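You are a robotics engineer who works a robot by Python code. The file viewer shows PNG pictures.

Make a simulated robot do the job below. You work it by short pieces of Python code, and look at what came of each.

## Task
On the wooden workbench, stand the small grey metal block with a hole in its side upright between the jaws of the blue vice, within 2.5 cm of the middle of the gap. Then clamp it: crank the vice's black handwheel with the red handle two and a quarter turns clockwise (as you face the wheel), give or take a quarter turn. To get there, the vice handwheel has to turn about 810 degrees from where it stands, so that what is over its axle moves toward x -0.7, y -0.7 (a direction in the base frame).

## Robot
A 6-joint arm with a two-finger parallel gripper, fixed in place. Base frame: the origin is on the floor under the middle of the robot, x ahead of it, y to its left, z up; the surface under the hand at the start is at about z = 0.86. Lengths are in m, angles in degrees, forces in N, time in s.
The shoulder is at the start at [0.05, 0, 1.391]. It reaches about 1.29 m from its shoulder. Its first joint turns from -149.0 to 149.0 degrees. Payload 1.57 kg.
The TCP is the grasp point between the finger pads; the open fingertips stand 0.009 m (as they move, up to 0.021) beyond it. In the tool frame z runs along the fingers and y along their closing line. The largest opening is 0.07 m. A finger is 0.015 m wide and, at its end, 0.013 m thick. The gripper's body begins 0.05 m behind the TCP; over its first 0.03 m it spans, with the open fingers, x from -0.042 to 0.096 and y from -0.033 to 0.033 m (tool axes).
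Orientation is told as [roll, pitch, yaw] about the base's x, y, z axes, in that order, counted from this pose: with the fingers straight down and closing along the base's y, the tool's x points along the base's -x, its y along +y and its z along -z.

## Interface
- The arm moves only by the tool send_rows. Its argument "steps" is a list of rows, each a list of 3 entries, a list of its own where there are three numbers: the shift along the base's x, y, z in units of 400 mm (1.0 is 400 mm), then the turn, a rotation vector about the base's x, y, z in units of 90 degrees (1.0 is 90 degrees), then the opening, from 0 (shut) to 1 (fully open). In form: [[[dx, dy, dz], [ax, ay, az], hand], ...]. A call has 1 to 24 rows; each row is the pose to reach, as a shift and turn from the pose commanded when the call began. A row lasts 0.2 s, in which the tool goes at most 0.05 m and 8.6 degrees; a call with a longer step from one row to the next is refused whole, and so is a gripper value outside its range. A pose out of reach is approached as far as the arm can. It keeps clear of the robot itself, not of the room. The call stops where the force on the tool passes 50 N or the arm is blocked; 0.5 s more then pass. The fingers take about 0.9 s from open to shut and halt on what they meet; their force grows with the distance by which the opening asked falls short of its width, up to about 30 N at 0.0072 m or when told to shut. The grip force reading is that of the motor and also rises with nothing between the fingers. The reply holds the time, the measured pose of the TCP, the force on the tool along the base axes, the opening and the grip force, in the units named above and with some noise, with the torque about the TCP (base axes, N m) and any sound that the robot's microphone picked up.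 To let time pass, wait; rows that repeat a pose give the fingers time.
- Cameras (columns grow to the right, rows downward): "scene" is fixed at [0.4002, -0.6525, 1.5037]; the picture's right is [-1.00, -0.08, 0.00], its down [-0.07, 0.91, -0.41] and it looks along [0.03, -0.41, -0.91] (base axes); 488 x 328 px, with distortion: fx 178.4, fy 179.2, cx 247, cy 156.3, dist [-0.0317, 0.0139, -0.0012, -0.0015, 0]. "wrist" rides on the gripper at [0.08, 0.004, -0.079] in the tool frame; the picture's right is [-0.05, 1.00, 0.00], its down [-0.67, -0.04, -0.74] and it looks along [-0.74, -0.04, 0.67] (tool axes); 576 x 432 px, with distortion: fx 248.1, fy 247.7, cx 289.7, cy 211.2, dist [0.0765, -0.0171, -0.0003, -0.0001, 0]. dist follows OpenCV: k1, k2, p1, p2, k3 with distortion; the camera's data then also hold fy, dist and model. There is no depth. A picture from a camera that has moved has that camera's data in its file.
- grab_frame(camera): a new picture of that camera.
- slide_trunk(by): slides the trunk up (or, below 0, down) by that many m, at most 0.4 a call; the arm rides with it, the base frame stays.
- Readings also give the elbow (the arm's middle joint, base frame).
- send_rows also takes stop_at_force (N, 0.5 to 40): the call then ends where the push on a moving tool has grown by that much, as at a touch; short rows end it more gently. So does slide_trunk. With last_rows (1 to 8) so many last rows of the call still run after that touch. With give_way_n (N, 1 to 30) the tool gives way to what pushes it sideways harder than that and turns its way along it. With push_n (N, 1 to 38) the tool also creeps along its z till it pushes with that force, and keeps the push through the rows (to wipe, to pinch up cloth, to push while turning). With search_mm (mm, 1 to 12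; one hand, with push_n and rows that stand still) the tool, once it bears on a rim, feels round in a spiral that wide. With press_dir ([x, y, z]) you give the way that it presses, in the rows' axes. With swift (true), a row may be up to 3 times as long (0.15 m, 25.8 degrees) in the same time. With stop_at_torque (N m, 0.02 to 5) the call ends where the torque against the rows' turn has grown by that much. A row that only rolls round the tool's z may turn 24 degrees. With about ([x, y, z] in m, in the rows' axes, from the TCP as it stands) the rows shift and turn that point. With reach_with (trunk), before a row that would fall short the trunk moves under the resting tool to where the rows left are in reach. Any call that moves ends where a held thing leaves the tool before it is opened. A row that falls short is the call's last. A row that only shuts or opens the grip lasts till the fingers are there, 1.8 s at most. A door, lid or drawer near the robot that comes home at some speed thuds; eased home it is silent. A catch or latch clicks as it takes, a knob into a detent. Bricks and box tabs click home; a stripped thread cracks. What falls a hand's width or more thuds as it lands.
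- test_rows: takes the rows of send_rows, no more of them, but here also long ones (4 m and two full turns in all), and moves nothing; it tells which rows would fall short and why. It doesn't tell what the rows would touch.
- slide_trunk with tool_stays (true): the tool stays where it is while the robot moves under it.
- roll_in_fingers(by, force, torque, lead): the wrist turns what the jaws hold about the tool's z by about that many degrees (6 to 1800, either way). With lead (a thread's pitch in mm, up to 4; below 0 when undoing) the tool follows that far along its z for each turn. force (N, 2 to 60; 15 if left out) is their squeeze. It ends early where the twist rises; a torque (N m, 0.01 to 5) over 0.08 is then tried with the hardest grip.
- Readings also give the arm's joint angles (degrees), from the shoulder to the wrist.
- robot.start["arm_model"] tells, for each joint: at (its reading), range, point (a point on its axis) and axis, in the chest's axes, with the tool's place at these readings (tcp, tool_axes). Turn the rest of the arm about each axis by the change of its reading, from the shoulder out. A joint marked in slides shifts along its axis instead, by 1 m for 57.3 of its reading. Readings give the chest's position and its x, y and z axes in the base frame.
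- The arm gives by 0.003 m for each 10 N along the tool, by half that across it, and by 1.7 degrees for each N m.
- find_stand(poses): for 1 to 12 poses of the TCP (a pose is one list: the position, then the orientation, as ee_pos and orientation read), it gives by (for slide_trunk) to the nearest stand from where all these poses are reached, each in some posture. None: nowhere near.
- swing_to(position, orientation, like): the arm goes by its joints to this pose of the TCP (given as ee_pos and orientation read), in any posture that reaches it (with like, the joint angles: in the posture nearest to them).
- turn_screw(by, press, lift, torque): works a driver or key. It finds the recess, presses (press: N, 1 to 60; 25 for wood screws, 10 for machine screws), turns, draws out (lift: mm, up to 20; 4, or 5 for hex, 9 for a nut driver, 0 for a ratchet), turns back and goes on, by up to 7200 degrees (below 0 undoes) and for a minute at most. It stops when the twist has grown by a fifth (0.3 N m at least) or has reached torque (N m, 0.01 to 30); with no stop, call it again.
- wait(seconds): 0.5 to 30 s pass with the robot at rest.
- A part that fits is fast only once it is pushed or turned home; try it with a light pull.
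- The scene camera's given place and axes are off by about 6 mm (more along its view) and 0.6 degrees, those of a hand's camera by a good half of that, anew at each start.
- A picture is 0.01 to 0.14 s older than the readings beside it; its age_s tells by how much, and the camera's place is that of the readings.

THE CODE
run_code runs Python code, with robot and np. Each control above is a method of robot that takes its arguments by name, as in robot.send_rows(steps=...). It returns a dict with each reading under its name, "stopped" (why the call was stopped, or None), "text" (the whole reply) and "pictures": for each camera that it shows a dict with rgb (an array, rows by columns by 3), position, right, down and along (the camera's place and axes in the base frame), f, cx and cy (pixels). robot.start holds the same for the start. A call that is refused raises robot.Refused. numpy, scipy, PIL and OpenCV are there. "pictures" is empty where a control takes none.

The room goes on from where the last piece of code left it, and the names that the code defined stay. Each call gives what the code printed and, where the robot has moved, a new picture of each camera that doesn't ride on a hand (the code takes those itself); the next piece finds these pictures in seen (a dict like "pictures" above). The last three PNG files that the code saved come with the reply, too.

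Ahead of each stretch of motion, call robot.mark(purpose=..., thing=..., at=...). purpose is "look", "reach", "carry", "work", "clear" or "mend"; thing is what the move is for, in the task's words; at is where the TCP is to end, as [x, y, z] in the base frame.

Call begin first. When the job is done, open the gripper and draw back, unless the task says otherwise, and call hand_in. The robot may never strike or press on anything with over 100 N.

Request:
begin()

```text
The code runs in /workdir/runs/start0.
time: 0.0
ee_pos: [0.4616, -0.5935, 1.2037]
orientation: [0.0, 0.2, 0.0]
wrist_force: [-0.4, 0.3, 0.5]
ft_torque: [0.0, -0.01, -0.02]
finger_gap: 0.0695
gripper_force: 0.1
joint angles: [55.3, 0.0, 6.9, 6.9, 0.0, -90.0, -55.3]
elbow: [0.4033, -0.5124, 1.3899]
trunk travel left (down, up): [-0.886, 0.084]
chest position: [-0.0003, -0.0016, 1.3916]
chest axes: [[1.0, 0.0001, 0.0], [-0.0001, 1.0, 0.0], [0.0, 0.0, 1.0]]
at 0 s; pictures: scene
```

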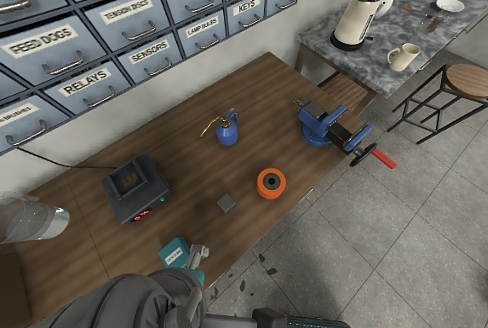

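```python
from PIL import Image
import cv2
s=robot.start
for k,v in s.items():
    if k!='pictures': print(k, v)
for c,p in s['pictures'].items():
    print(c,{k:v for k,v in p.items() if k!='rgb'})
sc=s['pictures']['scene']
Image.fromarray(sc['rgb']).resize((488*3,328*3),Image.BICUBIC).save('sc.png')
w=robot.grab_frame(camera='wrist')
pw=w['pictures']['wrist']
print({k:v for k,v in pw.items() if k!='rgb'})
Image.fromarray(pw['rgb']).resize((576*2,432*2),Image.BICUBIC).save('w.png')
```

```text
stopped None
text time: 0.0
ee_pos: [0.4616, -0.5935, 1.2037]
orientation: [0.0, 0.2, 0.0]
wrist_force: [-0.4, 0.3, 0.5]
ft_torque: [0.0, -0.01, -0.02]
finger_gap: 0.0695
gripper_force: 0.1
joint angles: [55.3, 0.0, 6.9, 6.9, 0.0, -90.0, -55.3]
elbow: [0.4033, -0.5124, 1.3899]
trunk travel left (down, up): [-0.886, 0.084]
chest position: [-0.0003, -0.0016, 1.3916]
chest axes: [[1.0, 0.0001, 0.0], [-0.0001, 1.0, 0.0], [0.0, 0.0, 1.0]]
time 0.0
ee_pos [0.4616, -0.5935, 1.2037]
orientation [0.0, 0.2, 0.0]
wrist_force [-0.4, 0.3, 0.5]
ft_torque [0.0, -0.01, -0.02]
finger_gap 0.0695
gripper_force 0.1
joint angles [55.3, 0.0, 6.9, 6.9, 0.0, -90.0, -55.3]
elbow [0.4033, -0.5124, 1.3899]
trunk travel left (down, up) [-0.886, 0.084]
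chest position [-0.0003, -0.0016, 1.3916]
chest axes [[1.0, 0.0001, 0.0], [-0.0001, 1.0, 0.0], [0.0, 0.0, 1.0]]
arm_model {'at': [55.25, 0.0, 6.94, 6.94, 0.0, -90.0, -55.25], 'range': [[-147.0, 147.0], [0.0, 0.0], [0.0, 18.0], [0.0, 18.0], [-164.0, 164.0], [-115.0, 115.0], [-172.0, 172.0]], 'point': [[0.05, 0.0, -0.1098], [0.05, 0.0, 0.0002], [0.3241, -0.3952, 0.0002], [0.4045, -0.5111, 0.0002], [0.4045, -0.5111, 0.0002], [0.4615, -0.5933, 0.0002], [0.4615, -0.5933, -0.0648]], 'axis': [[0.0, 0.0, -1.0], [0.0, 0.0, 0.0], [0.57, -0.8217, 0.0001], [0.57, -0.8217, 0.0001], [0.57, -0.8217, 0.0001], [-0.8217, -0.5699, 0.0], [0.0, 0.0, -1.0]], 'slides': [False, False, True, True, False, False, False], 'tcp': [0.4615, -0.5933, -0.1859], 'tool_axes': [[-1.0, 0.0, 0.0], [0.0, 1.0, 0.0], [0.0, 0.0, -1.0]]}
scene {'position': array([ 0.4002, -0.6525,  1.5037]), 'right': array([-0.9971, -0.0756,  0.    ]), 'down': array([-0.0689,  0.908 , -0.4133]), 'along': array([ 0.0313, -0.4121, -0.9106]), 'f': 178.4, 'cx': 247.0, 'cy': 156.3, 'fy': 179.2, 'dist': array([-0.0317,  0.0139, -0.0012, -0.0015,  0.    ]), 'model': 'radial', 'age_s': 0.082}
wrist {'position': array([ 0.3812, -0.5892,  1.2849]), 'right': array([ 0.0531,  0.9986, -0.0014]), 'down': array([ 0.6659, -0.0343,  0.7452]), 'along': array([ 0.7442, -0.0405, -0.6667]), 'f': 248.1, 'cx': 289.7, 'cy': 211.2, 'fy': 247.7, 'dist': array([ 0.0765, -0.0171, -0.0003, -0.0001,  0.    ]), 'model': 'radial', 'age_s': 0.079}
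{'position': array([ 0.3812, -0.5892,  1.2849]), 'right': array([ 0.0531,  0.9986, -0.0014]), 'down': array([ 0.6659, -0.0343,  0.7452]), 'along': array([ 0.7442, -0.0405, -0.6667]), 'f': 248.1, 'cx': 289.7, 'cy': 211.2, 'fy': 247.7, 'dist': array([ 0.0765, -0.0171, -0.0003, -0.0001,  0.    ]), 'model': 'radial', 'age_s': 0.079}
at 0 s; pictures: sc.png, w.png
```

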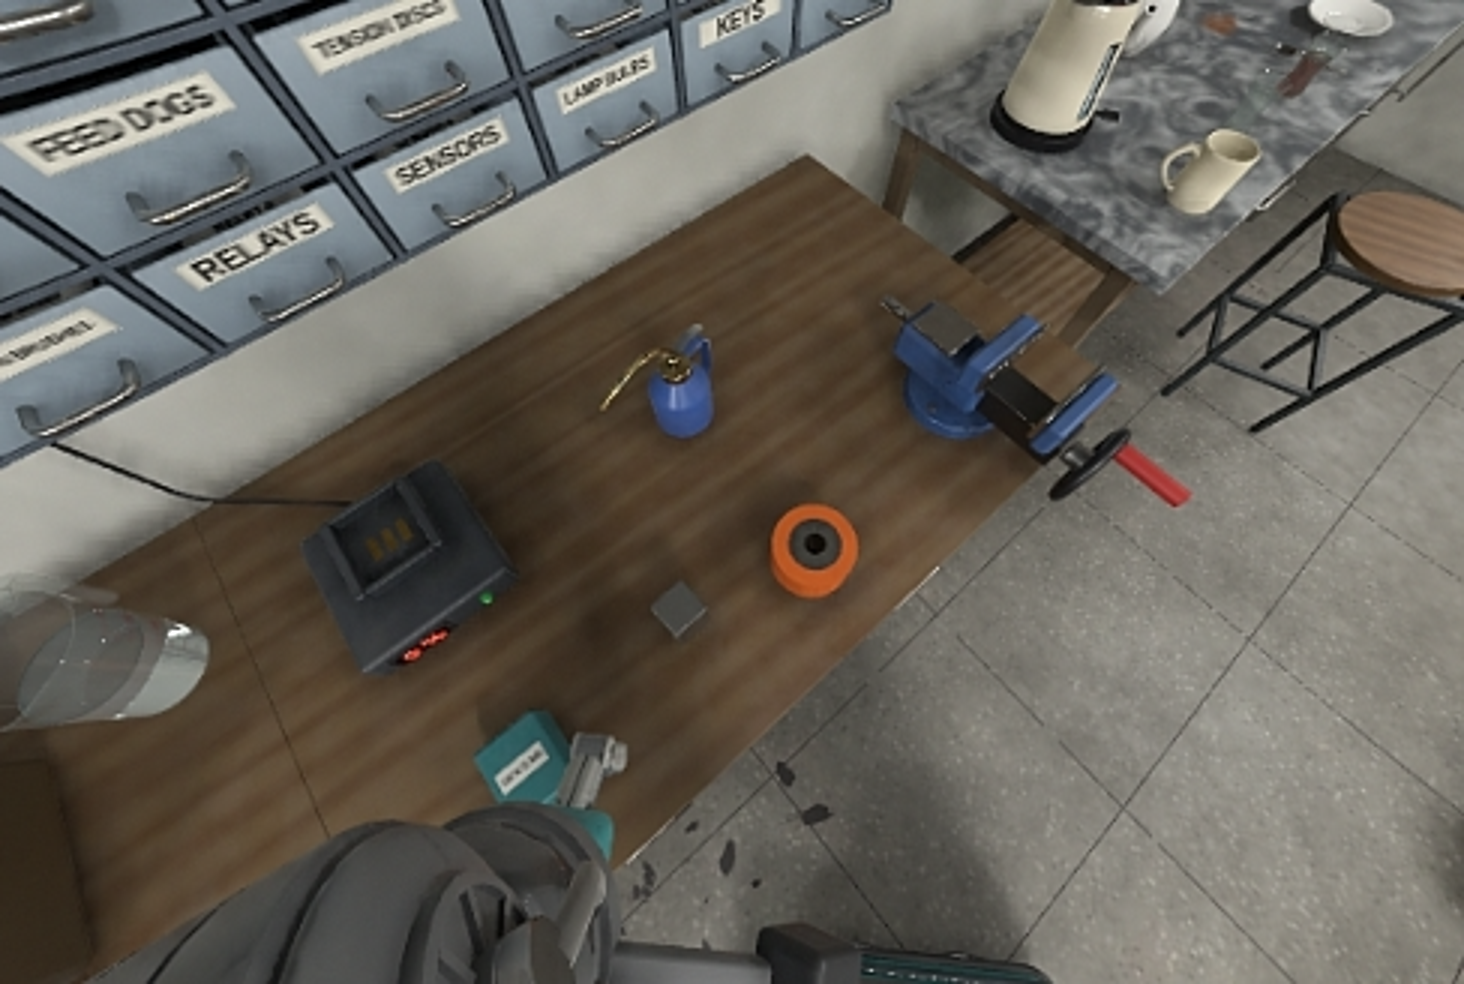

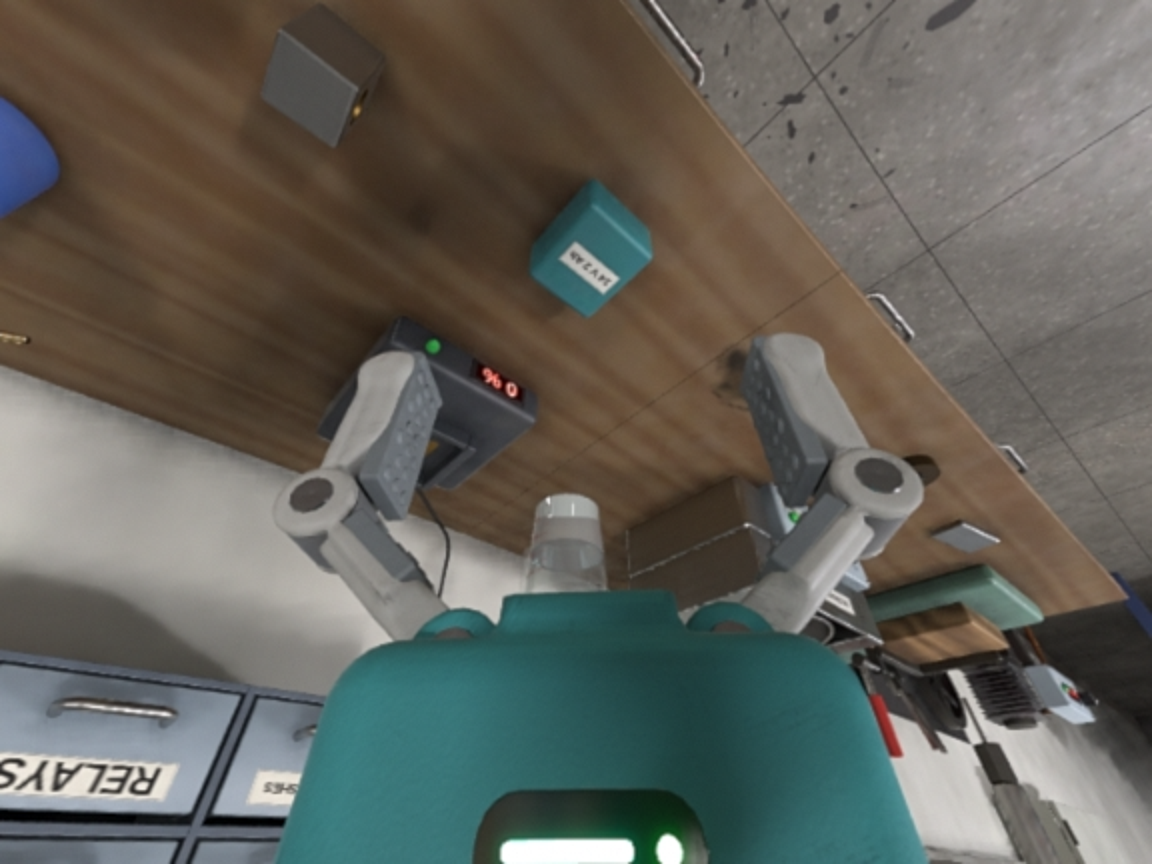

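```python
from scipy.spatial.transform import Rotation as Rot
def K(p): return np.array([[p['f'],0,p['cx']],[0,p['fy'],p['cy']],[0,0,1.]])
def Rc(p): return np.array([p['right'],p['down'],p['along']]).T
def ray(p,u,v):
    x=cv2.undistortPointsIter(np.array([[[u,v]]],float),K(p),np.array(p['dist'],float),None,None,(cv2.TERM_CRITERIA_COUNT|cv2.TERM_CRITERIA_EPS,100,1e-9))[0,0]
    d=Rc(p)@np.array([x[0],x[1],1.]); return np.array(p['position'],float),d/np.linalg.norm(d)
def atz(p,u,v,z):
    o,d=ray(p,u,v); return o+d*(z-o[2])/d[2]
def proj(p,P):
    P=np.atleast_2d(np.array(P,float)); Q=(P-p['position'])@Rc(p)
    return cv2.projectPoints(Q,np.zeros(3),np.zeros(3),K(p),np.array(p['dist'],float))[0][:,0]
def tri(obs):
    A=np.zeros((3,3));b=np.zeros(3);rs=[ray(*o) for o in obs]
    for o,d in rs:
        M=np.eye(3)-np.outer(d,d);A+=M;b+=M@o
    P=np.linalg.solve(A,b)
    return P,[round(float(np.linalg.norm(np.cross(P-o,d))),4) for o,d in rs]
from PIL import ImageDraw
def zoom(p,box,k,name,pts=None,grid=10,gamma=1.0,lines=None):
    x0,y0,x1,y1=box
    a=(255*(p['rgb']/255.)**gamma).astype(np.uint8)
    im=Image.fromarray(a).crop(box).resize(((x1-x0)*k,(y1-y0)*k),Image.BICUBIC)
    d=ImageDraw.Draw(im)
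    for x in range((x0//grid+1)*grid,x1,grid):
        X=(x-x0+.5)*k; d.line([X,0,X,8],fill='yellow'); d.text((X+2,8),str(x),fill='yellow')
    for y in range((y0//grid+1)*grid,y1,grid):
        Y=(y-y0+.5)*k; d.line([0,Y,8,Y],fill='yellow'); d.text((10,Y-5),str(y),fill='yellow')
    if pts is not None:
        for u,v in pts:
            X=(u-x0+.5)*k;Y=(v-y0+.5)*k; d.ellipse([X-2,Y-2,X+2,Y+2],fill='lime')
    if lines is not None:
        for L in lines:
            d.line([((u-x0+.5)*k,(v-y0+.5)*k) for u,v in L],fill='lime')
    im.save(name)
np.set_printoptions(precision=4,suppress=True)
def avg(cam,n=6):
    ps=[robot.grab_frame(camera=cam)['pictures'][cam] for i in range(n)]
    p=dict(ps[-1]); p['rgb']=np.mean([q['rgb'].astype(float) for q in ps],0).round().astype(np.uint8)
    for k in ['position','right','down','along']: p[k]=np.mean([q[k] for q in ps],0)
    return p
sc0=avg('scene');w0=avg('wrist')
zoom(sc0,(280,85,410,185),9,'a.png',gamma=.7)
zoom(sc0,(205,180,250,225),20,'b.png',gamma=.7,grid=5)
zoom(w0,(115,0,210,90),10,'c.png',gamma=.7)
```

```text
at 0 s; pictures: a.png, b.png, c.png
```

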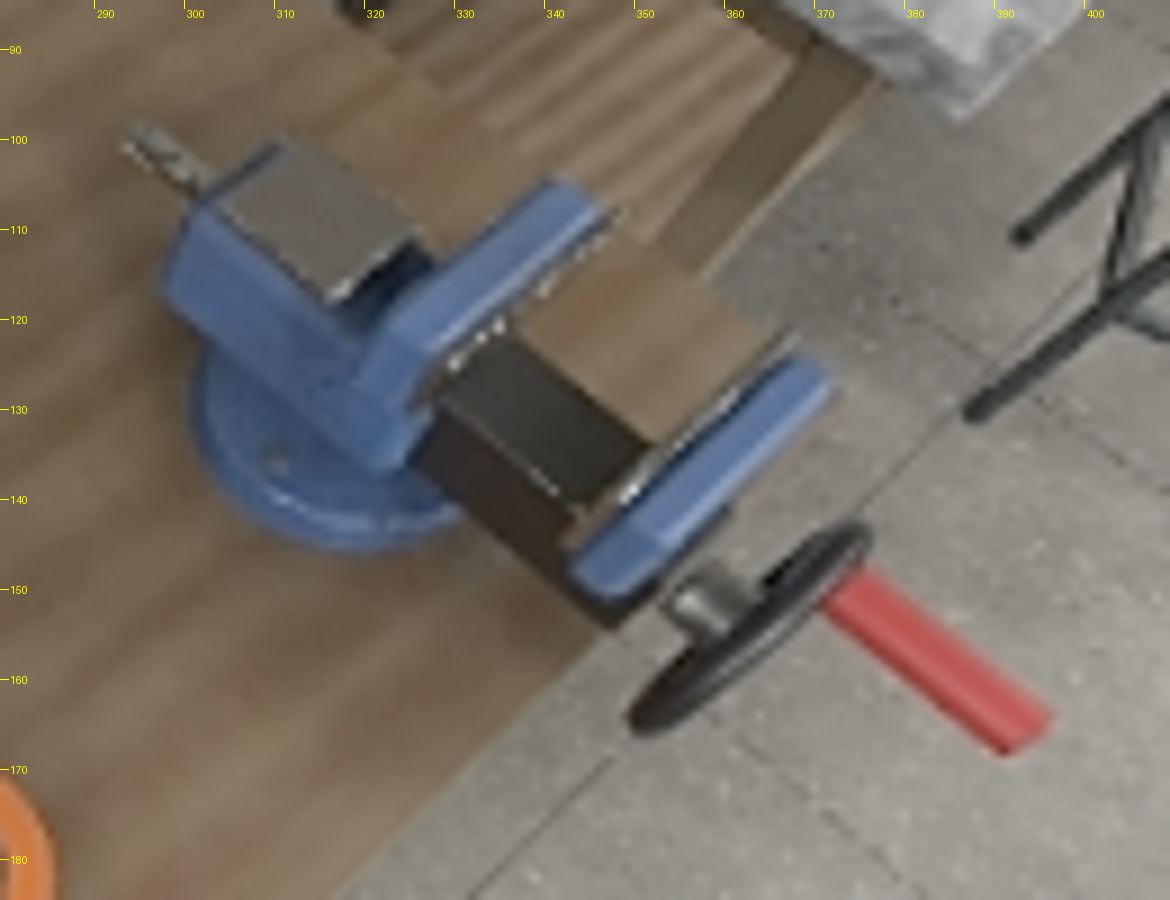

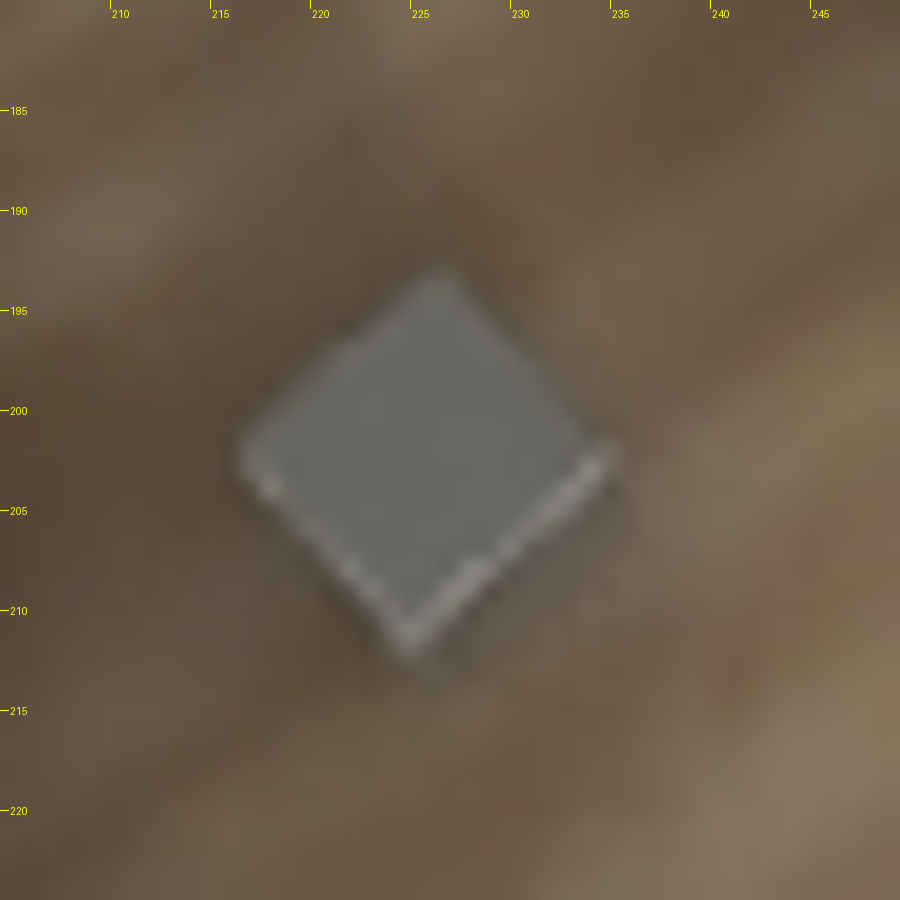

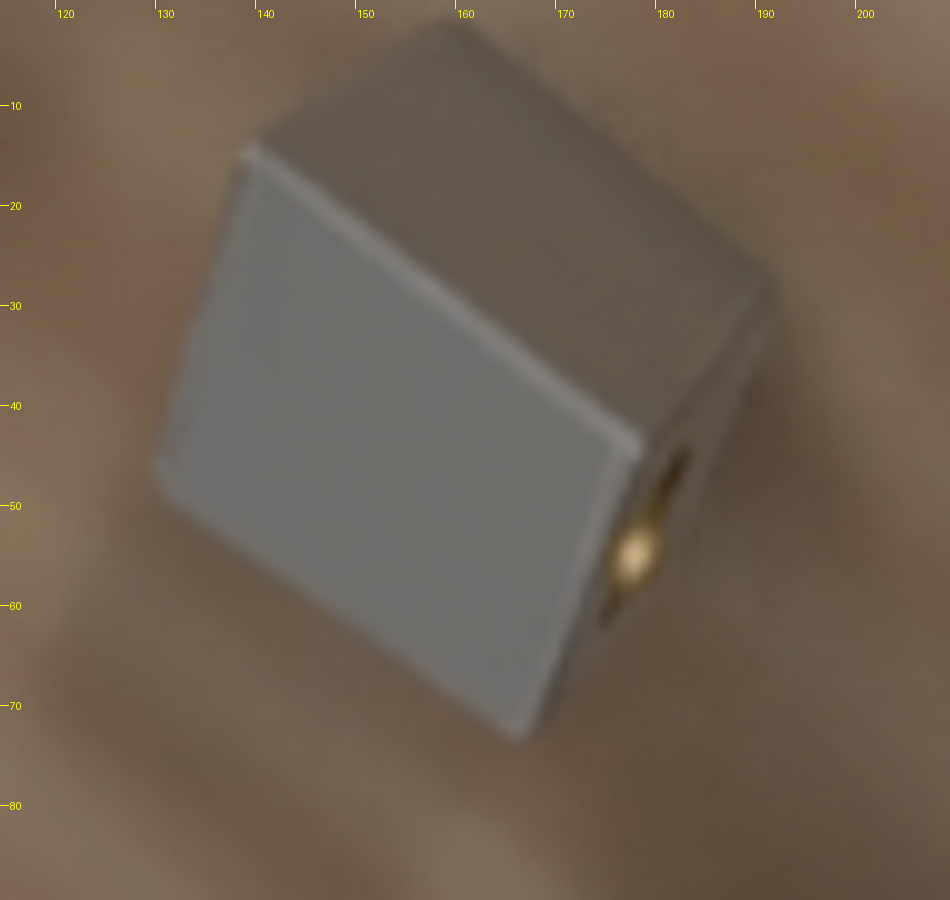

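```python
S=[(226.5,192.5),(235.5,202.3),(225,212.3),(216,202.3)]
W=[(129,48),(139,13.5),(179,43.5),(166.5,74)]
for a,b in zip(S,W): print(tri([(sc0,*a),(w0,*b)]))
print('bottom',atz(w0,159.5,1,.86),atz(w0,192.5,27.5,.86))
for z in (.92,.93,.94):
    print(z,[atz(w0,*b,z) for b in W]); print(z,[atz(sc0,*b,z) for b in S])
for z in (.94,.98,1.0):
    print(z)
    for n,uv in dict(fjL=(328.5,125.5),fjR=(349,108),mjL=(347.5,139.5),mjR=(367,121),hub=(363,154.5),h0=(373,149.5),h1=(394,166),w0=(350,165),w1=(376,143),sp=(294,99.5)).items(): print(' ',n,atz(sc0,*uv,z))
print('edge',atz(sc0,318,184,.86),atz(sc0,345,156,.86),atz(sc0,210,286,.86),atz(sc0,269,51,.86))
print('base',[atz(sc0,*uv,.86) for uv in [(300.5,130),(306,141),(318,146),(330,142)]])
print('spool',atz(sc0,271.5,181,.93))
```

```text
(array([ 0.4708, -0.7758,  0.9502]), [0.0031, 0.0031])
(array([ 0.44  , -0.7468,  0.9546]), [0.0024, 0.0024])
(array([ 0.4672, -0.7161,  0.9544]), [0.0035, 0.0035])
(array([ 0.4978, -0.7436,  0.9534]), [0.004, 0.004])
bottom [ 0.4425 -0.7603  0.86  ] [ 0.4703 -0.7282  0.86  ]
0.92 [array([ 0.4757, -0.7937,  0.92  ]), array([ 0.4437, -0.7641,  0.92  ]), array([ 0.4726, -0.7307,  0.92  ]), array([ 0.5055, -0.7609,  0.92  ])]
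0.92 [array([ 0.4777, -0.7814,  0.92  ]), array([ 0.4449, -0.7521,  0.92  ]), array([ 0.4748, -0.7186,  0.92  ]), array([ 0.5076, -0.7472,  0.92  ])]
0.93 [array([ 0.4731, -0.7881,  0.93  ]), array([ 0.4419, -0.7593,  0.93  ]), array([ 0.4701, -0.7268,  0.93  ]), array([ 0.5021, -0.7562,  0.93  ])]
0.93 [array([ 0.4764, -0.7792,  0.93  ]), array([ 0.4441, -0.7504,  0.93  ]), array([ 0.4735, -0.7175,  0.93  ]), array([ 0.5058, -0.7456,  0.93  ])]
0.94 [array([ 0.4705, -0.7825,  0.94  ]), array([ 0.4402, -0.7545,  0.94  ]), array([ 0.4676, -0.723 ,  0.94  ]), array([ 0.4987, -0.7515,  0.94  ])]
0.94 [array([ 0.4751, -0.777 ,  0.94  ]), array([ 0.4434, -0.7486,  0.94  ]), array([ 0.4722, -0.7163,  0.94  ]), array([ 0.504, -0.744,  0.94 ])]
0.94
  fjL [ 0.1206 -1.0582  0.94  ]
  fjR [ 0.0277 -1.1491  0.94  ]
  mjL [ 0.0572 -1.0023  0.94  ]
  mjR [-0.0326 -1.0912  0.94  ]
  hub [ 0.0112 -0.9452  0.94  ]
  h0 [-0.0291 -0.9679  0.94  ]
  h1 [-0.0891 -0.9089  0.94  ]
  w0 [ 0.0643 -0.9015  0.94  ]
  w1 [-0.0461 -0.9956  0.94  ]
  sp [ 0.2475 -1.1744  0.94  ]
0.98
  fjL [ 0.1404 -1.0294  0.98  ]
  fjR [ 0.0541 -1.1139  0.98  ]
  mjL [ 0.0815 -0.9775  0.98  ]
  mjR [-0.0019 -1.0601  0.98  ]
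  hub [ 0.0388 -0.9244  0.98  ]
  h0 [ 0.0013 -0.9455  0.98  ]
  h1 [-0.0543 -0.8907  0.98  ]
  w0 [ 0.0881 -0.8839  0.98  ]
  w1 [-0.0144 -0.9713  0.98  ]
  sp [ 0.2583 -1.1373  0.98  ]
1.0
  fjL [ 0.1503 -1.015   1.    ]
  fjR [ 0.0673 -1.0962  1.    ]
  mjL [ 0.0937 -0.9651  1.    ]
  mjR [ 0.0134 -1.0445  1.    ]
  hub [ 0.0526 -0.914   1.    ]
  h0 [ 0.0166 -0.9343  1.    ]
  h1 [-0.037  -0.8816  1.    ]
  w0 [ 0.1001 -0.875   1.    ]
  w1 [ 0.0014 -0.9591  1.    ]
  sp [ 0.2637 -1.1188  1.    ]
edge [ 0.1498 -0.8511  0.86  ] [ 0.0307 -0.9745  0.86  ] [ 0.5007 -0.5086  0.86  ] [ 0.3495 -1.58    0.86  ]
base [array([ 0.2041, -1.0832,  0.86  ]), array([ 0.1838, -1.0312,  0.86  ]), array([ 0.1359, -1.0116,  0.86  ]), array([ 0.084 , -1.0342,  0.86  ])]
spool [ 0.3317 -0.8286  0.93  ]
at 0 s; pictures: none, as the robot has not moved
```

```python
R0=np.diag([-1.,1,-1])
def Rof(rpy): return Rot.from_euler('xyz',rpy,degrees=True)
def row(dp,rv=(0,0,0),h=1): return [list(map(float,np.array(dp)/.4)),list(map(float,np.array(rv)/90)),float(h)]
p0=np.array(s['ee_pos'])
for tgt in [(0.472,-0.757,1.2),(0.472,-0.757,1.1),(0.472,-0.757,1.0),(0.472,-0.757,.91),(0.07,-1.045,1.0)]:
    r=robot.test_rows(steps=[row(np.array(tgt)-p0,(0,0,-42))]); print(tgt,r['text'])
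print(robot.find_stand(poses=[[0.472,-0.757,.91,0,0,-42],[0.07,-1.045,1.0,0,0,-42]]))
```

```text
(0.472, -0.757, 1.2) would fall short: row 1 (row 1: the arm can't take that pose from this posture; short by 0.065 m and 16.0 degrees; no clear posture reaches the last pose from here; with reach_with the robot looks for a place from which the rows are in reach)
(0.472, -0.757, 1.1) would fall short: row 1 (row 1: the arm can't take that pose from this posture; short by 0.192 m and 42.0 degrees; no clear posture reaches the last pose from here; with reach_with the robot looks for a place from which the rows are in reach)
(0.472, -0.757, 1.0) would fall short: row 1 (row 1: the arm can't take that pose from this posture; short by 0.261 m and 42.0 degrees; no clear posture reaches the last pose from here; with reach_with the robot looks for a place from which the rows are in reach)
(0.472, -0.757, 0.91) would fall short: row 1 (row 1: the arm can't take that pose from this posture; short by 0.336 m and 42.0 degrees; no clear posture reaches the last pose from here; with reach_with the robot looks for a place from which the rows are in reach)
(0.07, -1.045, 1.0) would fall short: row 1 (row 1: the arm can't take that pose from this posture; short by 0.627 m and 42.0 degrees; no clear posture reaches the last pose from here; with reach_with the robot looks for a place from which the rows are in reach)
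{'stopped': None, 'text': 'by: None', 'by': None, 'pictures': {}}
at 0 s; pictures: scene
```

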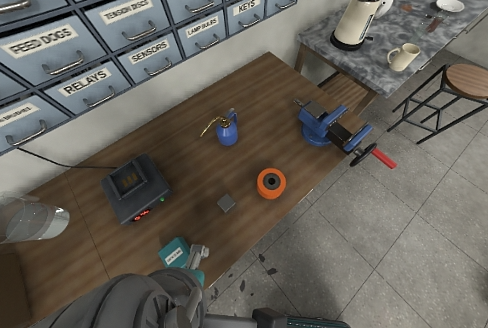

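```python
for dp,rv in [((0.01,-0.1635,0),(0,0,-42)),((0.01,-0.1635,0),(0,0,0)),((0,0,-.005),(0,0,0)),((0,0,-.02),(0,0,0)),((0,0,-.05),(0,0,0)),((0,0,.02),(0,0,0)),((0,0,.05),(0,0,0)),((-0.39,-0.45,0),(0,0,-42)),((0,0,-.2),(0,0,0))]:
    r=robot.test_rows(steps=[row(dp,rv)]); print(dp,rv,r['text'])
for P in [[0.472,-0.757,.91,0,0,-42],[0.07,-1.045,1.0,0,0,-42]]:
    print(robot.find_stand(poses=[P]))
print(r)
print([m for m in dir(robot) if not m.startswith('_')])
```

```text
(0.01, -0.1635, 0) (0, 0, -42) every row is in reach
(0.01, -0.1635, 0) (0, 0, 0) every row is in reach
(0, 0, -0.005) (0, 0, 0) would fall short: row 1 (row 1: the arm can't take that pose from this posture; short by 0.005 m and 0.0 degrees; no clear posture reaches the last pose from here; with reach_with the robot looks for a place from which the rows are in reach)
(0, 0, -0.02) (0, 0, 0) would fall short: row 1 (row 1: the arm can't take that pose from this posture; short by 0.02 m and 0.0 degrees; no clear posture reaches the last pose from here; with reach_with the robot looks for a place from which the rows are in reach)
(0, 0, -0.05) (0, 0, 0) would fall short: row 1 (row 1: the arm can't take that pose from this posture; short by 0.049 m and 0.0 degrees; the last pose is in reach with the trunk moved by -0.05 m; with reach_with the robot looks for a place from which the rows are in reach)
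(0, 0, 0.02) (0, 0, 0) would fall short: row 1 (row 1: the arm can't take that pose from this posture; short by 0.02 m and 0.0 degrees; no clear posture reaches the last pose from here; with reach_with the robot looks for a place from which the rows are in reach)
(0, 0, 0.05) (0, 0, 0) would fall short: row 1 (row 1: the arm can't take that pose from this posture; short by 0.051 m and 0.0 degrees; the last pose is in reach with the trunk moved by 0.05 m; with reach_with the robot looks for a place from which the rows are in reach)
(-0.39, -0.45, 0) (0, 0, -42) every row is in reach
(0, 0, -0.2) (0, 0, 0) would fall short: row 1 (row 1: the arm can't take that pose from this posture; short by 0.199 m and 0.0 degrees; the last pose is in reach with the trunk moved by -0.2 m; with reach_with the robot looks for a place from which the rows are in reach)
{'stopped': None, 'text': 'by: None', 'by': None, 'pictures': {}}
{'stopped': None, 'text': 'by: None', 'by': None, 'pictures': {}}
{'stopped': None, 'text': "would fall short: row 1 (row 1: the arm can't take that pose from this posture; short by 0.199 m and 0.0 degrees; the last pose is in reach with the trunk moved by -0.2 m; with reach_with the robot looks for a place from which the rows are in reach)", 'would fall short': "row 1 (row 1: the arm can't take that pose from this posture; short by 0.199 m and 0.0 degrees; the last pose is in reach with the trunk moved by -0.2 m; with reach_with the robot looks for a place from which the rows are in reach)", 'pictures': {}}
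['Refused', 'start']
at 0 s; pictures: scene
```

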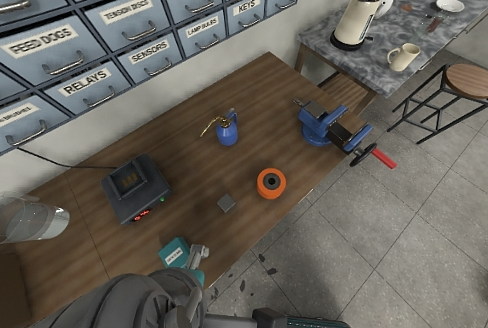

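```python
print('cabinet handle',tri([(sc0,300/3,303/3),(w0,112/2,706/2)]))
def ease(n): 
    t=np.arange(1,n+1)/n; return 3*t**2-2*t**3
def brief(r):
    print({k:r.get(k) for k in ['stopped','time','ee_pos','orientation','wrist_force','ft_torque','finger_gap','gripper_force','joint angles','chest position']})
robot.mark(purpose='reach',thing='small grey metal block',at=[0.472,-0.756,0.91])
dp=np.array([0.472-0.4616,-0.756+0.5935,0])
r=robot.send_rows(steps=[row(dp*t,(0,0,-42*t),1) for t in ease(8)]); brief(r)
r=robot.slide_trunk(by=-0.19); brief(r)
w1=avg('wrist'); sc1=avg('scene')
zoom(w1,(0,0,576,432),2,'a.png',grid=50,gamma=.8)
```

```text
cabinet handle (array([ 0.7416, -0.9036,  1.1971]), [0.0059, 0.0059])
{'stopped': None, 'time': 2.0, 'ee_pos': [0.4713, -0.7564, 1.204], 'orientation': [0.2, 0.1, -42.2], 'wrist_force': [0.5, 0.0, 0.6], 'ft_torque': [-0.03, 0.0, 0.0], 'finger_gap': 0.0695, 'gripper_force': 0.0, 'joint angles': [60.9, 0.0, 11.1, 11.1, 0.1, -90.2, -18.7], 'chest position': [-0.0003, -0.0018, 1.3916]}
{'stopped': None, 'time': 4.5, 'ee_pos': [0.4721, -0.7565, 1.0146], 'orientation': [0.2, 0.1, -42.1], 'wrist_force': [-0.5, 0.5, -0.5], 'ft_torque': [-0.01, 0.02, -0.01], 'finger_gap': 0.0695, 'gripper_force': 0.1, 'joint angles': [60.9, 0.0, 11.1, 11.1, 0.1, -90.1, -18.7], 'chest position': [0.0001, 0.0001, 1.2004]}
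at 4 s; pictures: scene, a.png
```

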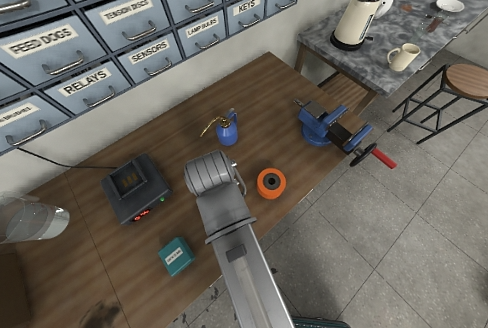

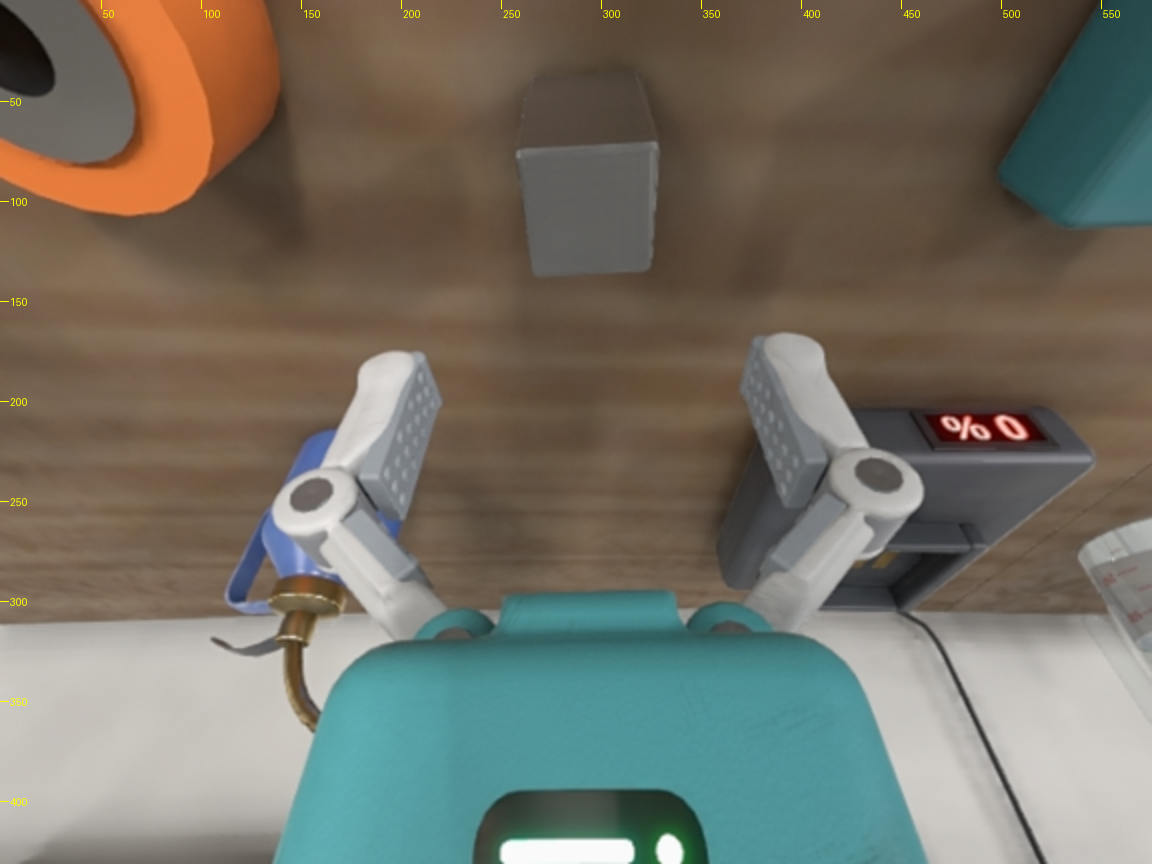

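```python
zoom(w1,(240,25,350,150),8,'a.png',gamma=.7)
W1=[(265.5,138),(257.5,75),(328.5,70),(325,134.5)]
PP=[]
for a,b in zip(W,W1):
    P,e=tri([(w0,*a),(w1,*b)]);PP.append(P);print(P,e)
print(np.mean(PP,0))
for a,b in zip([(159.5,1),(192.5,27.5)],[(265,38),(318.5,34.5)]): print(tri([(w0,*a),(w1,*b)]))
Q=np.array([atz(w1,*b,.93) for b in W1]);print(Q,Q.mean(0))
for i in range(4):
    d=Q[(i+1)%4]-Q[i];print(np.linalg.norm(d),np.degrees(np.arctan2(d[1],d[0])))
a,b=atz(w1,0,312,.86),atz(w1,540,307,.86);print(a,b,np.degrees(np.arctan2(*(b-a)[1::-1])))
print('spool',tri([(w1,5,22),(sc0,271.5,181)]))
```

```text
[ 0.4675 -0.7761  0.9483] [0.0017, 0.0017]
[ 0.4367 -0.7443  0.9612] [0.0001, 0.0001]
[ 0.4661 -0.7211  0.9443] [0.0005, 0.0005]
[ 0.496  -0.748   0.9442] [0.0018, 0.0018]
[ 0.4666 -0.7474  0.9495]
(array([ 0.4373, -0.7454,  0.8969]), [0.0001, 0.0001])
(array([ 0.4652, -0.7211,  0.8812]), [0.0006, 0.0006])
[[ 0.4731 -0.7837  0.93  ]
 [ 0.4422 -0.7548  0.93  ]
 [ 0.4705 -0.7229  0.93  ]
 [ 0.5021 -0.7509  0.93  ]] [ 0.472  -0.7531  0.93  ]
0.04227732417329563 137.02189319736485
0.042668391067649546 48.419885971701866
0.04220313107010392 -41.528042567342055
0.04373823593033144 -131.49938515918052
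[ 0.3735 -1.5875  0.86  ] [ 1.2225 -0.7161  0.86  ] 45.746405434855006
spool (array([ 0.3328, -0.832 ,  0.9236]), [0.0023, 0.0023])
at 4 s; pictures: a.png
```

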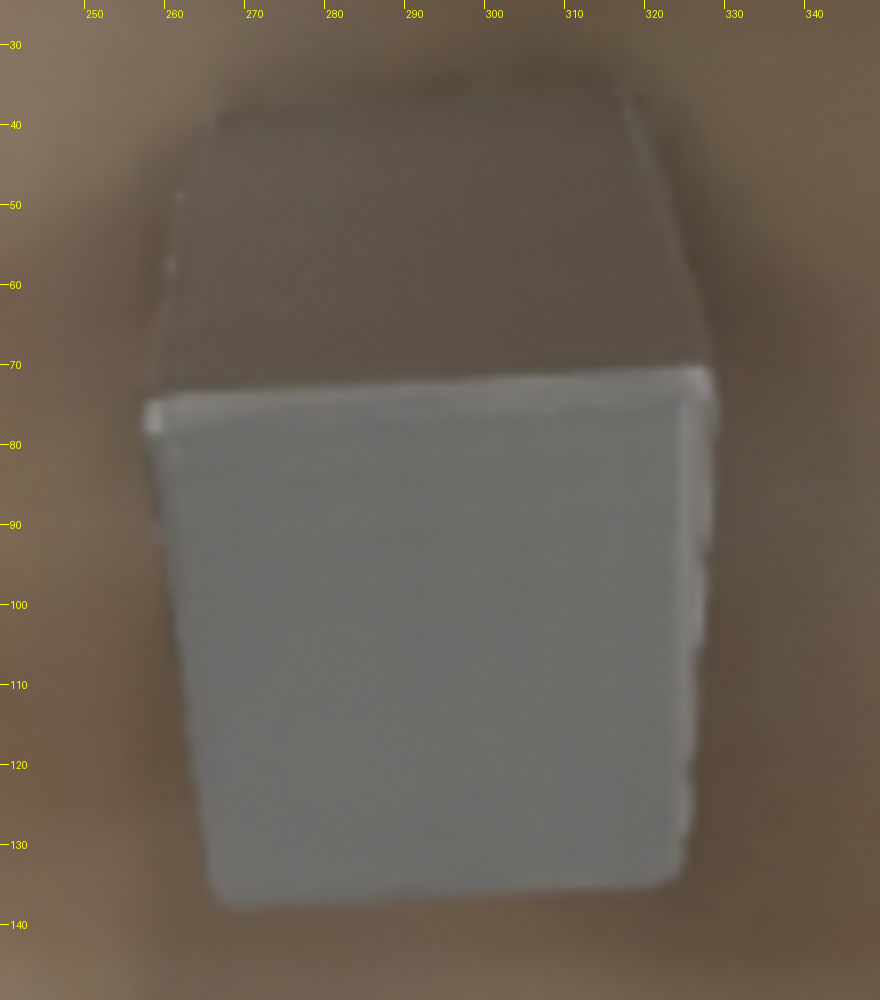

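```python
r=robot.slide_trunk(by=-0.098); brief(r)
w2=avg('wrist')
zoom(w2,(0,0,576,432),2,'a.png',grid=50,gamma=.8)
zoom(w2,(180,70,410,320),4,'b.png',gamma=.7)
```

```text
{'stopped': None, 'time': 5.9, 'ee_pos': [0.4717, -0.7569, 0.9151], 'orientation': [0.2, 0.1, -42.1], 'wrist_force': [-0.6, 0.2, -0.5], 'ft_torque': [0.0, -0.02, 0.01], 'finger_gap': 0.0695, 'gripper_force': 0.1, 'joint angles': [60.8, 0.0, 11.1, 11.1, 0.1, -90.1, -18.7], 'chest position': [-0.0004, 0.0002, 1.1034]}
at 6 s; pictures: scene, a.png, b.png
```

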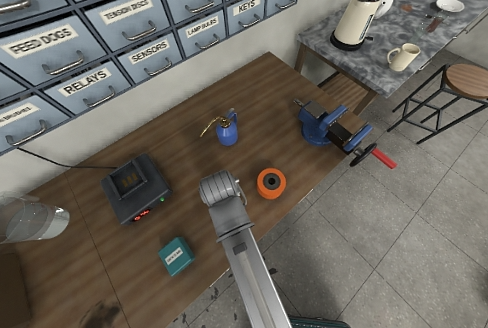

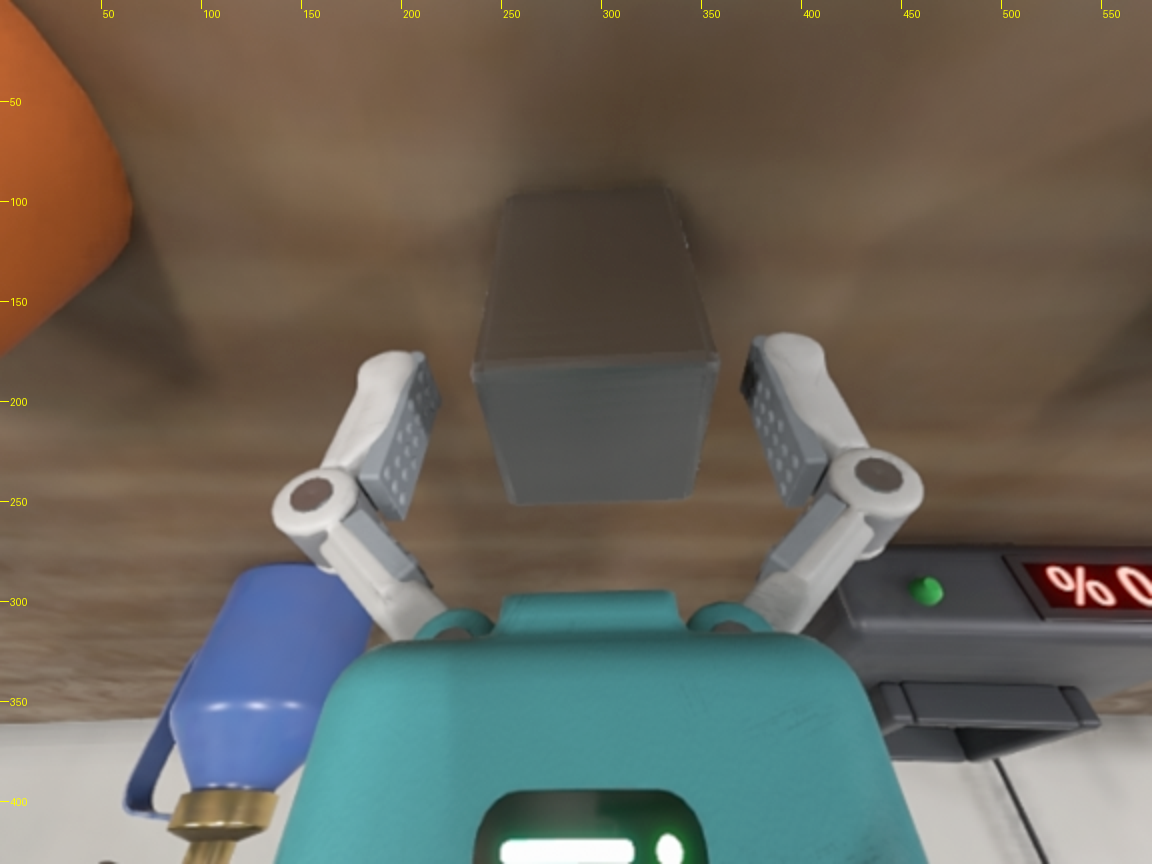

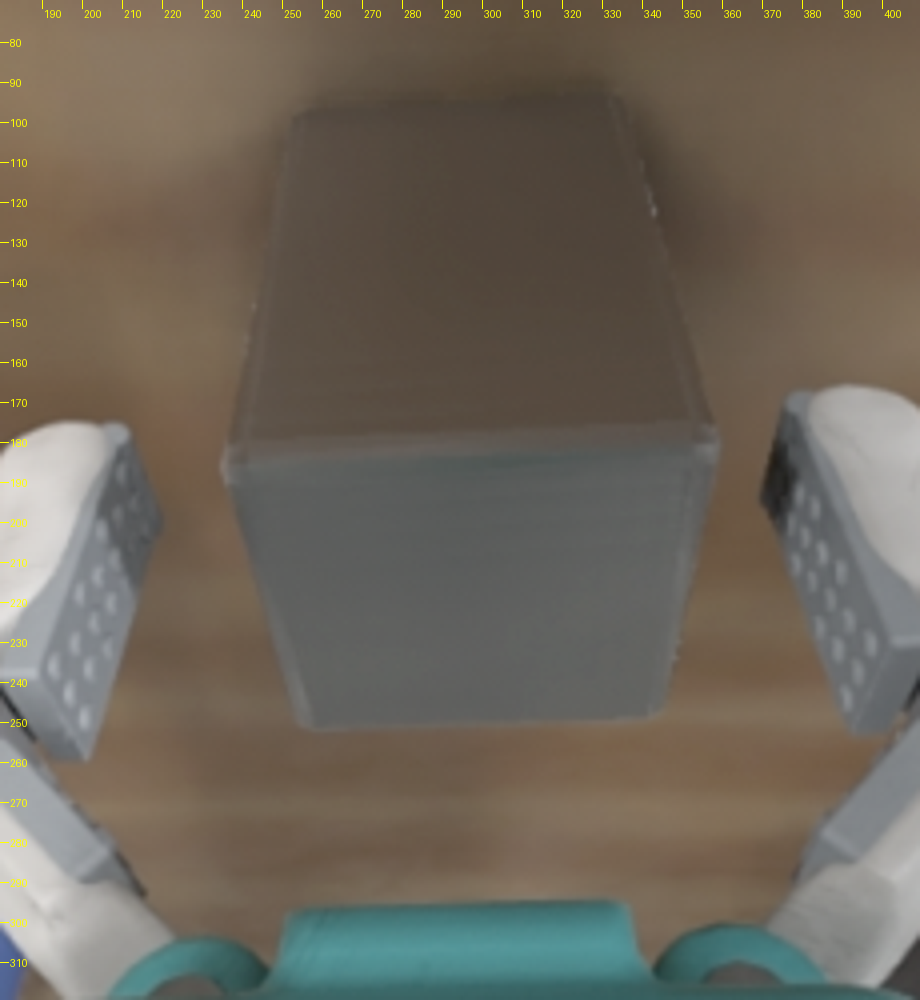

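```python
W1=[(265.5,138),(257.3,75.5),(329,71),(324.8,134.7)]
W2=[(254.5,252),(235,184),(359.5,177.5),(345.5,248.5)]
PP=[]
for a,b in zip(W1,W2):
    P,e=tri([(w1,*a),(w2,*b)]);PP.append(P);print(P,e)
Q=np.array(PP);print(Q.mean(0))
for i in range(4):
    d=Q[(i+1)%4]-Q[i];print(np.linalg.norm(d),np.degrees(np.arctan2(d[1],d[0])))
for a,b in zip([(265,38.5),(318.5,35)],[(252,96.5),(335.5,92)]): print(tri([(w1,*a),(w2,*b)]))
# finger pad positions in the camera as a check of the camera mount
def toolR(rpy): return Rof(rpy).as_matrix()@R0
Rt=toolR(r['orientation']);pt=np.array(r['ee_pos'])
for q in [(.0075,-.035,.009),(-.0075,-.035,.009),(.0075,.035,.009),(-.0075,.035,.009),(0,0,0)]: print(q,proj(w2,pt+Rt@q))
```

```text
[ 0.4728 -0.7819  0.9326] [0.0007, 0.0007]
[ 0.4425 -0.7548  0.9306] [0.0004, 0.0004]
[ 0.4709 -0.7225  0.9311] [0.0004, 0.0004]
[ 0.5007 -0.75    0.9328] [0.0003, 0.0003]
[ 0.4717 -0.7523  0.9318]
0.04070456836941717 138.09000381707264
0.04292856140278076 48.606187347631185
0.0405698788847365 -42.63019963886869
0.04241910697130984 -131.21233601808336
(array([ 0.441 , -0.7521,  0.8689]), [0.0001, 0.0001])
(array([ 0.467 , -0.7213,  0.8733]), [0.0007, 0.0007])
(0.0075, -0.035, 0.009) [[212.4641 174.81  ]]
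(-0.0075, -0.035, 0.009) [[221.072  197.7171]]
(0.0075, 0.035, 0.009) [[365.4123 168.1975]]
(-0.0075, 0.035, 0.009) [[360.0883 192.2491]]
(0, 0, 0) [[288.8674 197.1876]]
at 6 s; pictures: none, as the robot has not moved
```

```python
d=Rt@np.array([.003,.0012,0]); d[2]=0
r=robot.send_rows(steps=[row(d,h=.85),row(d,h=0.4)]); brief(r)
rg=r
w3=avg('wrist')
zoom(w3,(0,0,576,432),2,'a.png',grid=50,gamma=.8)
if r['finger_gap']>0.035 and r['gripper_force']>15:
    robot.mark(purpose='carry',thing='small grey metal block',at=[0.07,-1.045,1.0])
    r=robot.slide_trunk(by=0.20); brief(r)
    w4=avg('wrist')
    zoom(w4,(0,0,576,432),2,'b.png',grid=50,gamma=.8)
```

```text
{'stopped': None, 'time': 7.0, 'ee_pos': [0.4695, -0.7527, 0.9172], 'orientation': [0.3, 0.1, -42.1], 'wrist_force': [-0.8, -0.3, 0.7], 'ft_torque': [0.02, -0.02, 0.02], 'finger_gap': 0.043, 'gripper_force': 29.2, 'joint angles': [60.8, 0.0, 11.0, 11.0, 0.1, -90.1, -18.7], 'chest position': [0.0002, -0.0002, 1.1029]}
{'stopped': None, 'time': 9.6, 'ee_pos': [0.4708, -0.7527, 1.1187], 'orientation': [0.2, 0.2, -42.1], 'wrist_force': [0.1, -0.2, -6.3], 'ft_torque': [0.02, 0.03, 0.02], 'finger_gap': 0.043, 'gripper_force': 30.4, 'joint angles': [60.8, 0.0, 10.9, 10.9, 0.1, -90.2, -18.7], 'chest position': [-0.0008, 0.0, 1.3056]}
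at 10 s; pictures: scene, a.png, b.png
```

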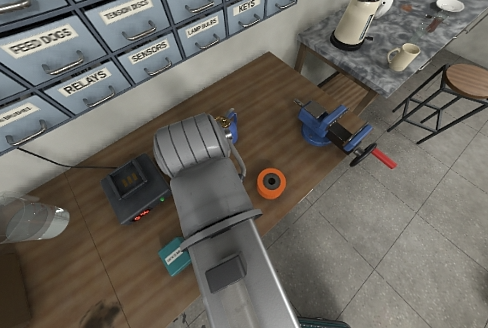

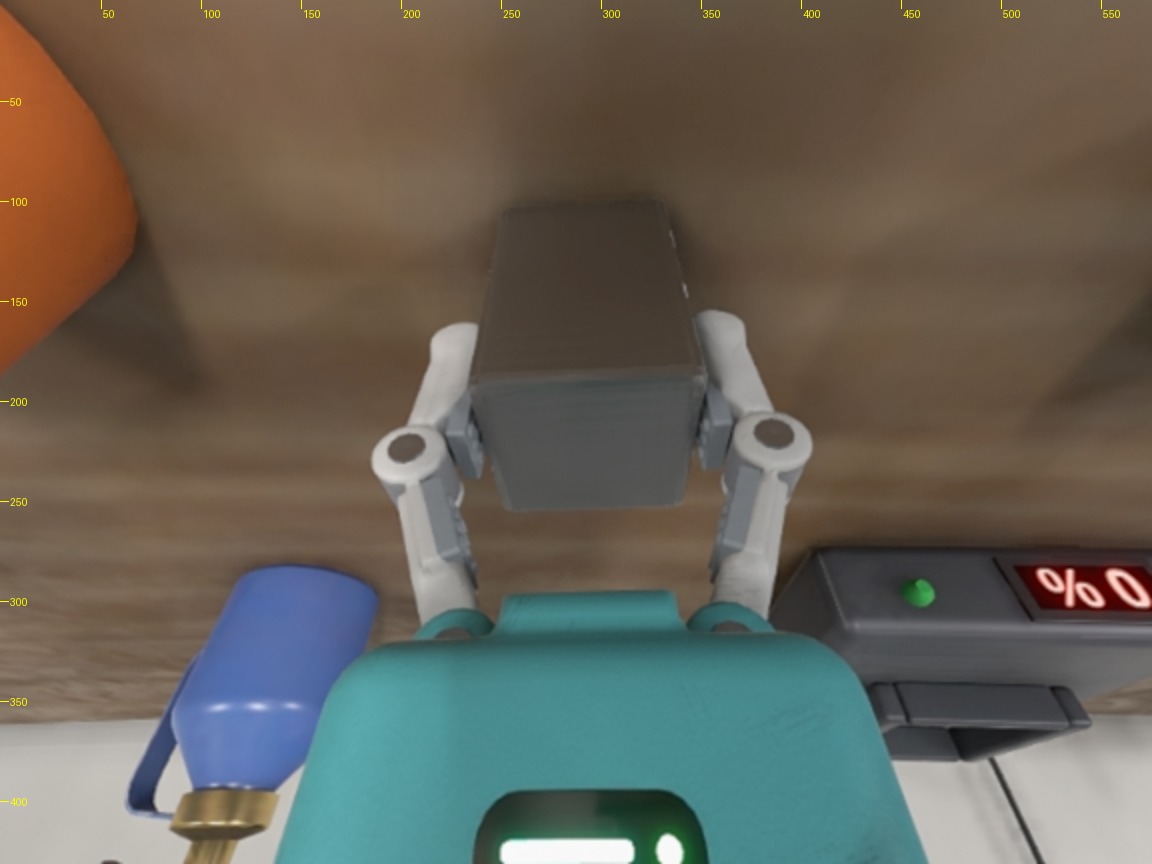

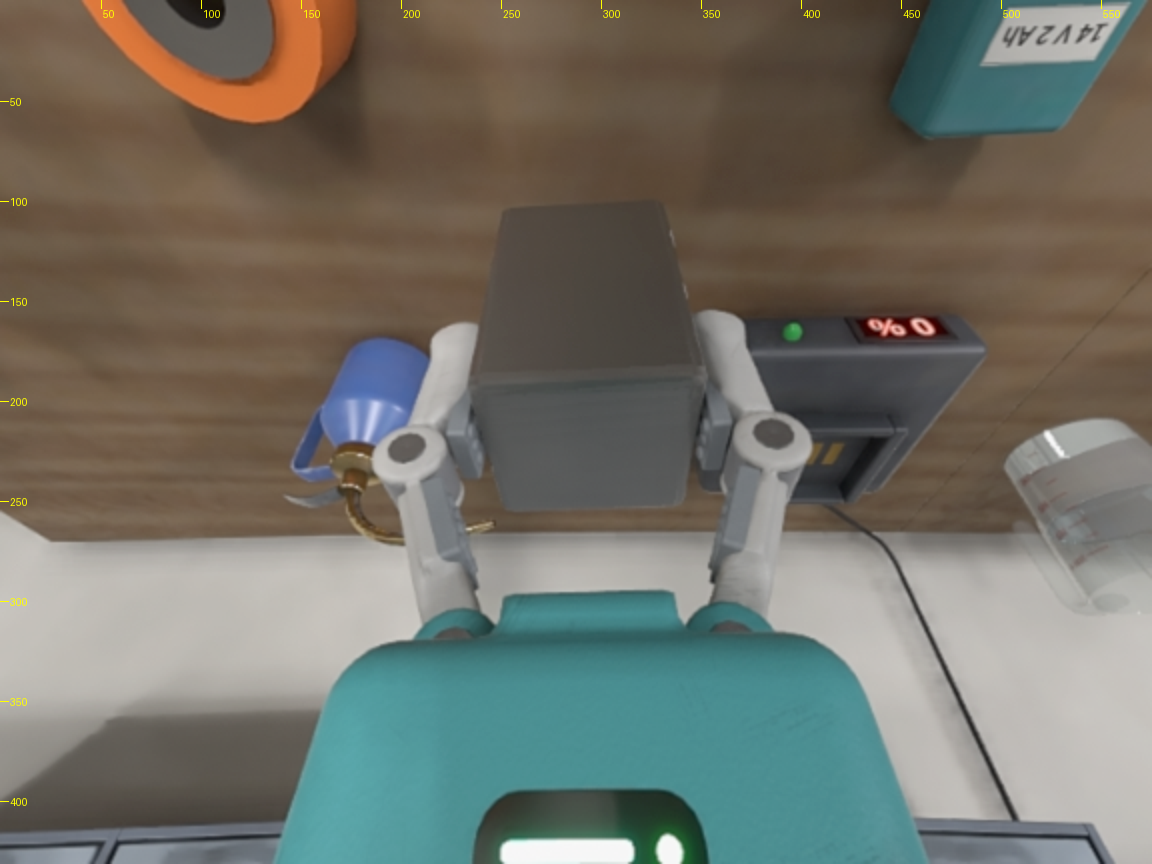

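```python
dp=np.array([0.079-0.470,-1.031+0.7527,0])
robot.mark(purpose='carry',thing='small grey metal block',at=[0.079,-1.031,1.015])
rows=[row(dp*t,(0,0,-2.6*t),.4) for t in ease(15)]
print(robot.test_rows(steps=rows)['text'])
r=robot.send_rows(steps=rows); brief(r)
w5=avg('wrist');r5=r
zoom(w5,(0,0,576,432),2,'a.png',grid=50,gamma=.8)
zoom(w5,(170,0,420,200),5,'b.png',gamma=.7)
```

```text
every row is in reach
{'stopped': None, 'time': 13.8, 'ee_pos': [0.079, -1.0291, 1.1173], 'orientation': [0.2, 0.1, -44.5], 'wrist_force': [-0.3, -0.5, -5.7], 'ft_torque': [0.05, 0.02, 0.01], 'finger_gap': 0.043, 'gripper_force': 30.0, 'joint angles': [88.3, 0.0, 15.7, 15.7, 0.0, -90.1, -43.8], 'chest position': [-0.0003, -0.0014, 1.3045]}
at 14 s; pictures: scene, a.png, b.png
```

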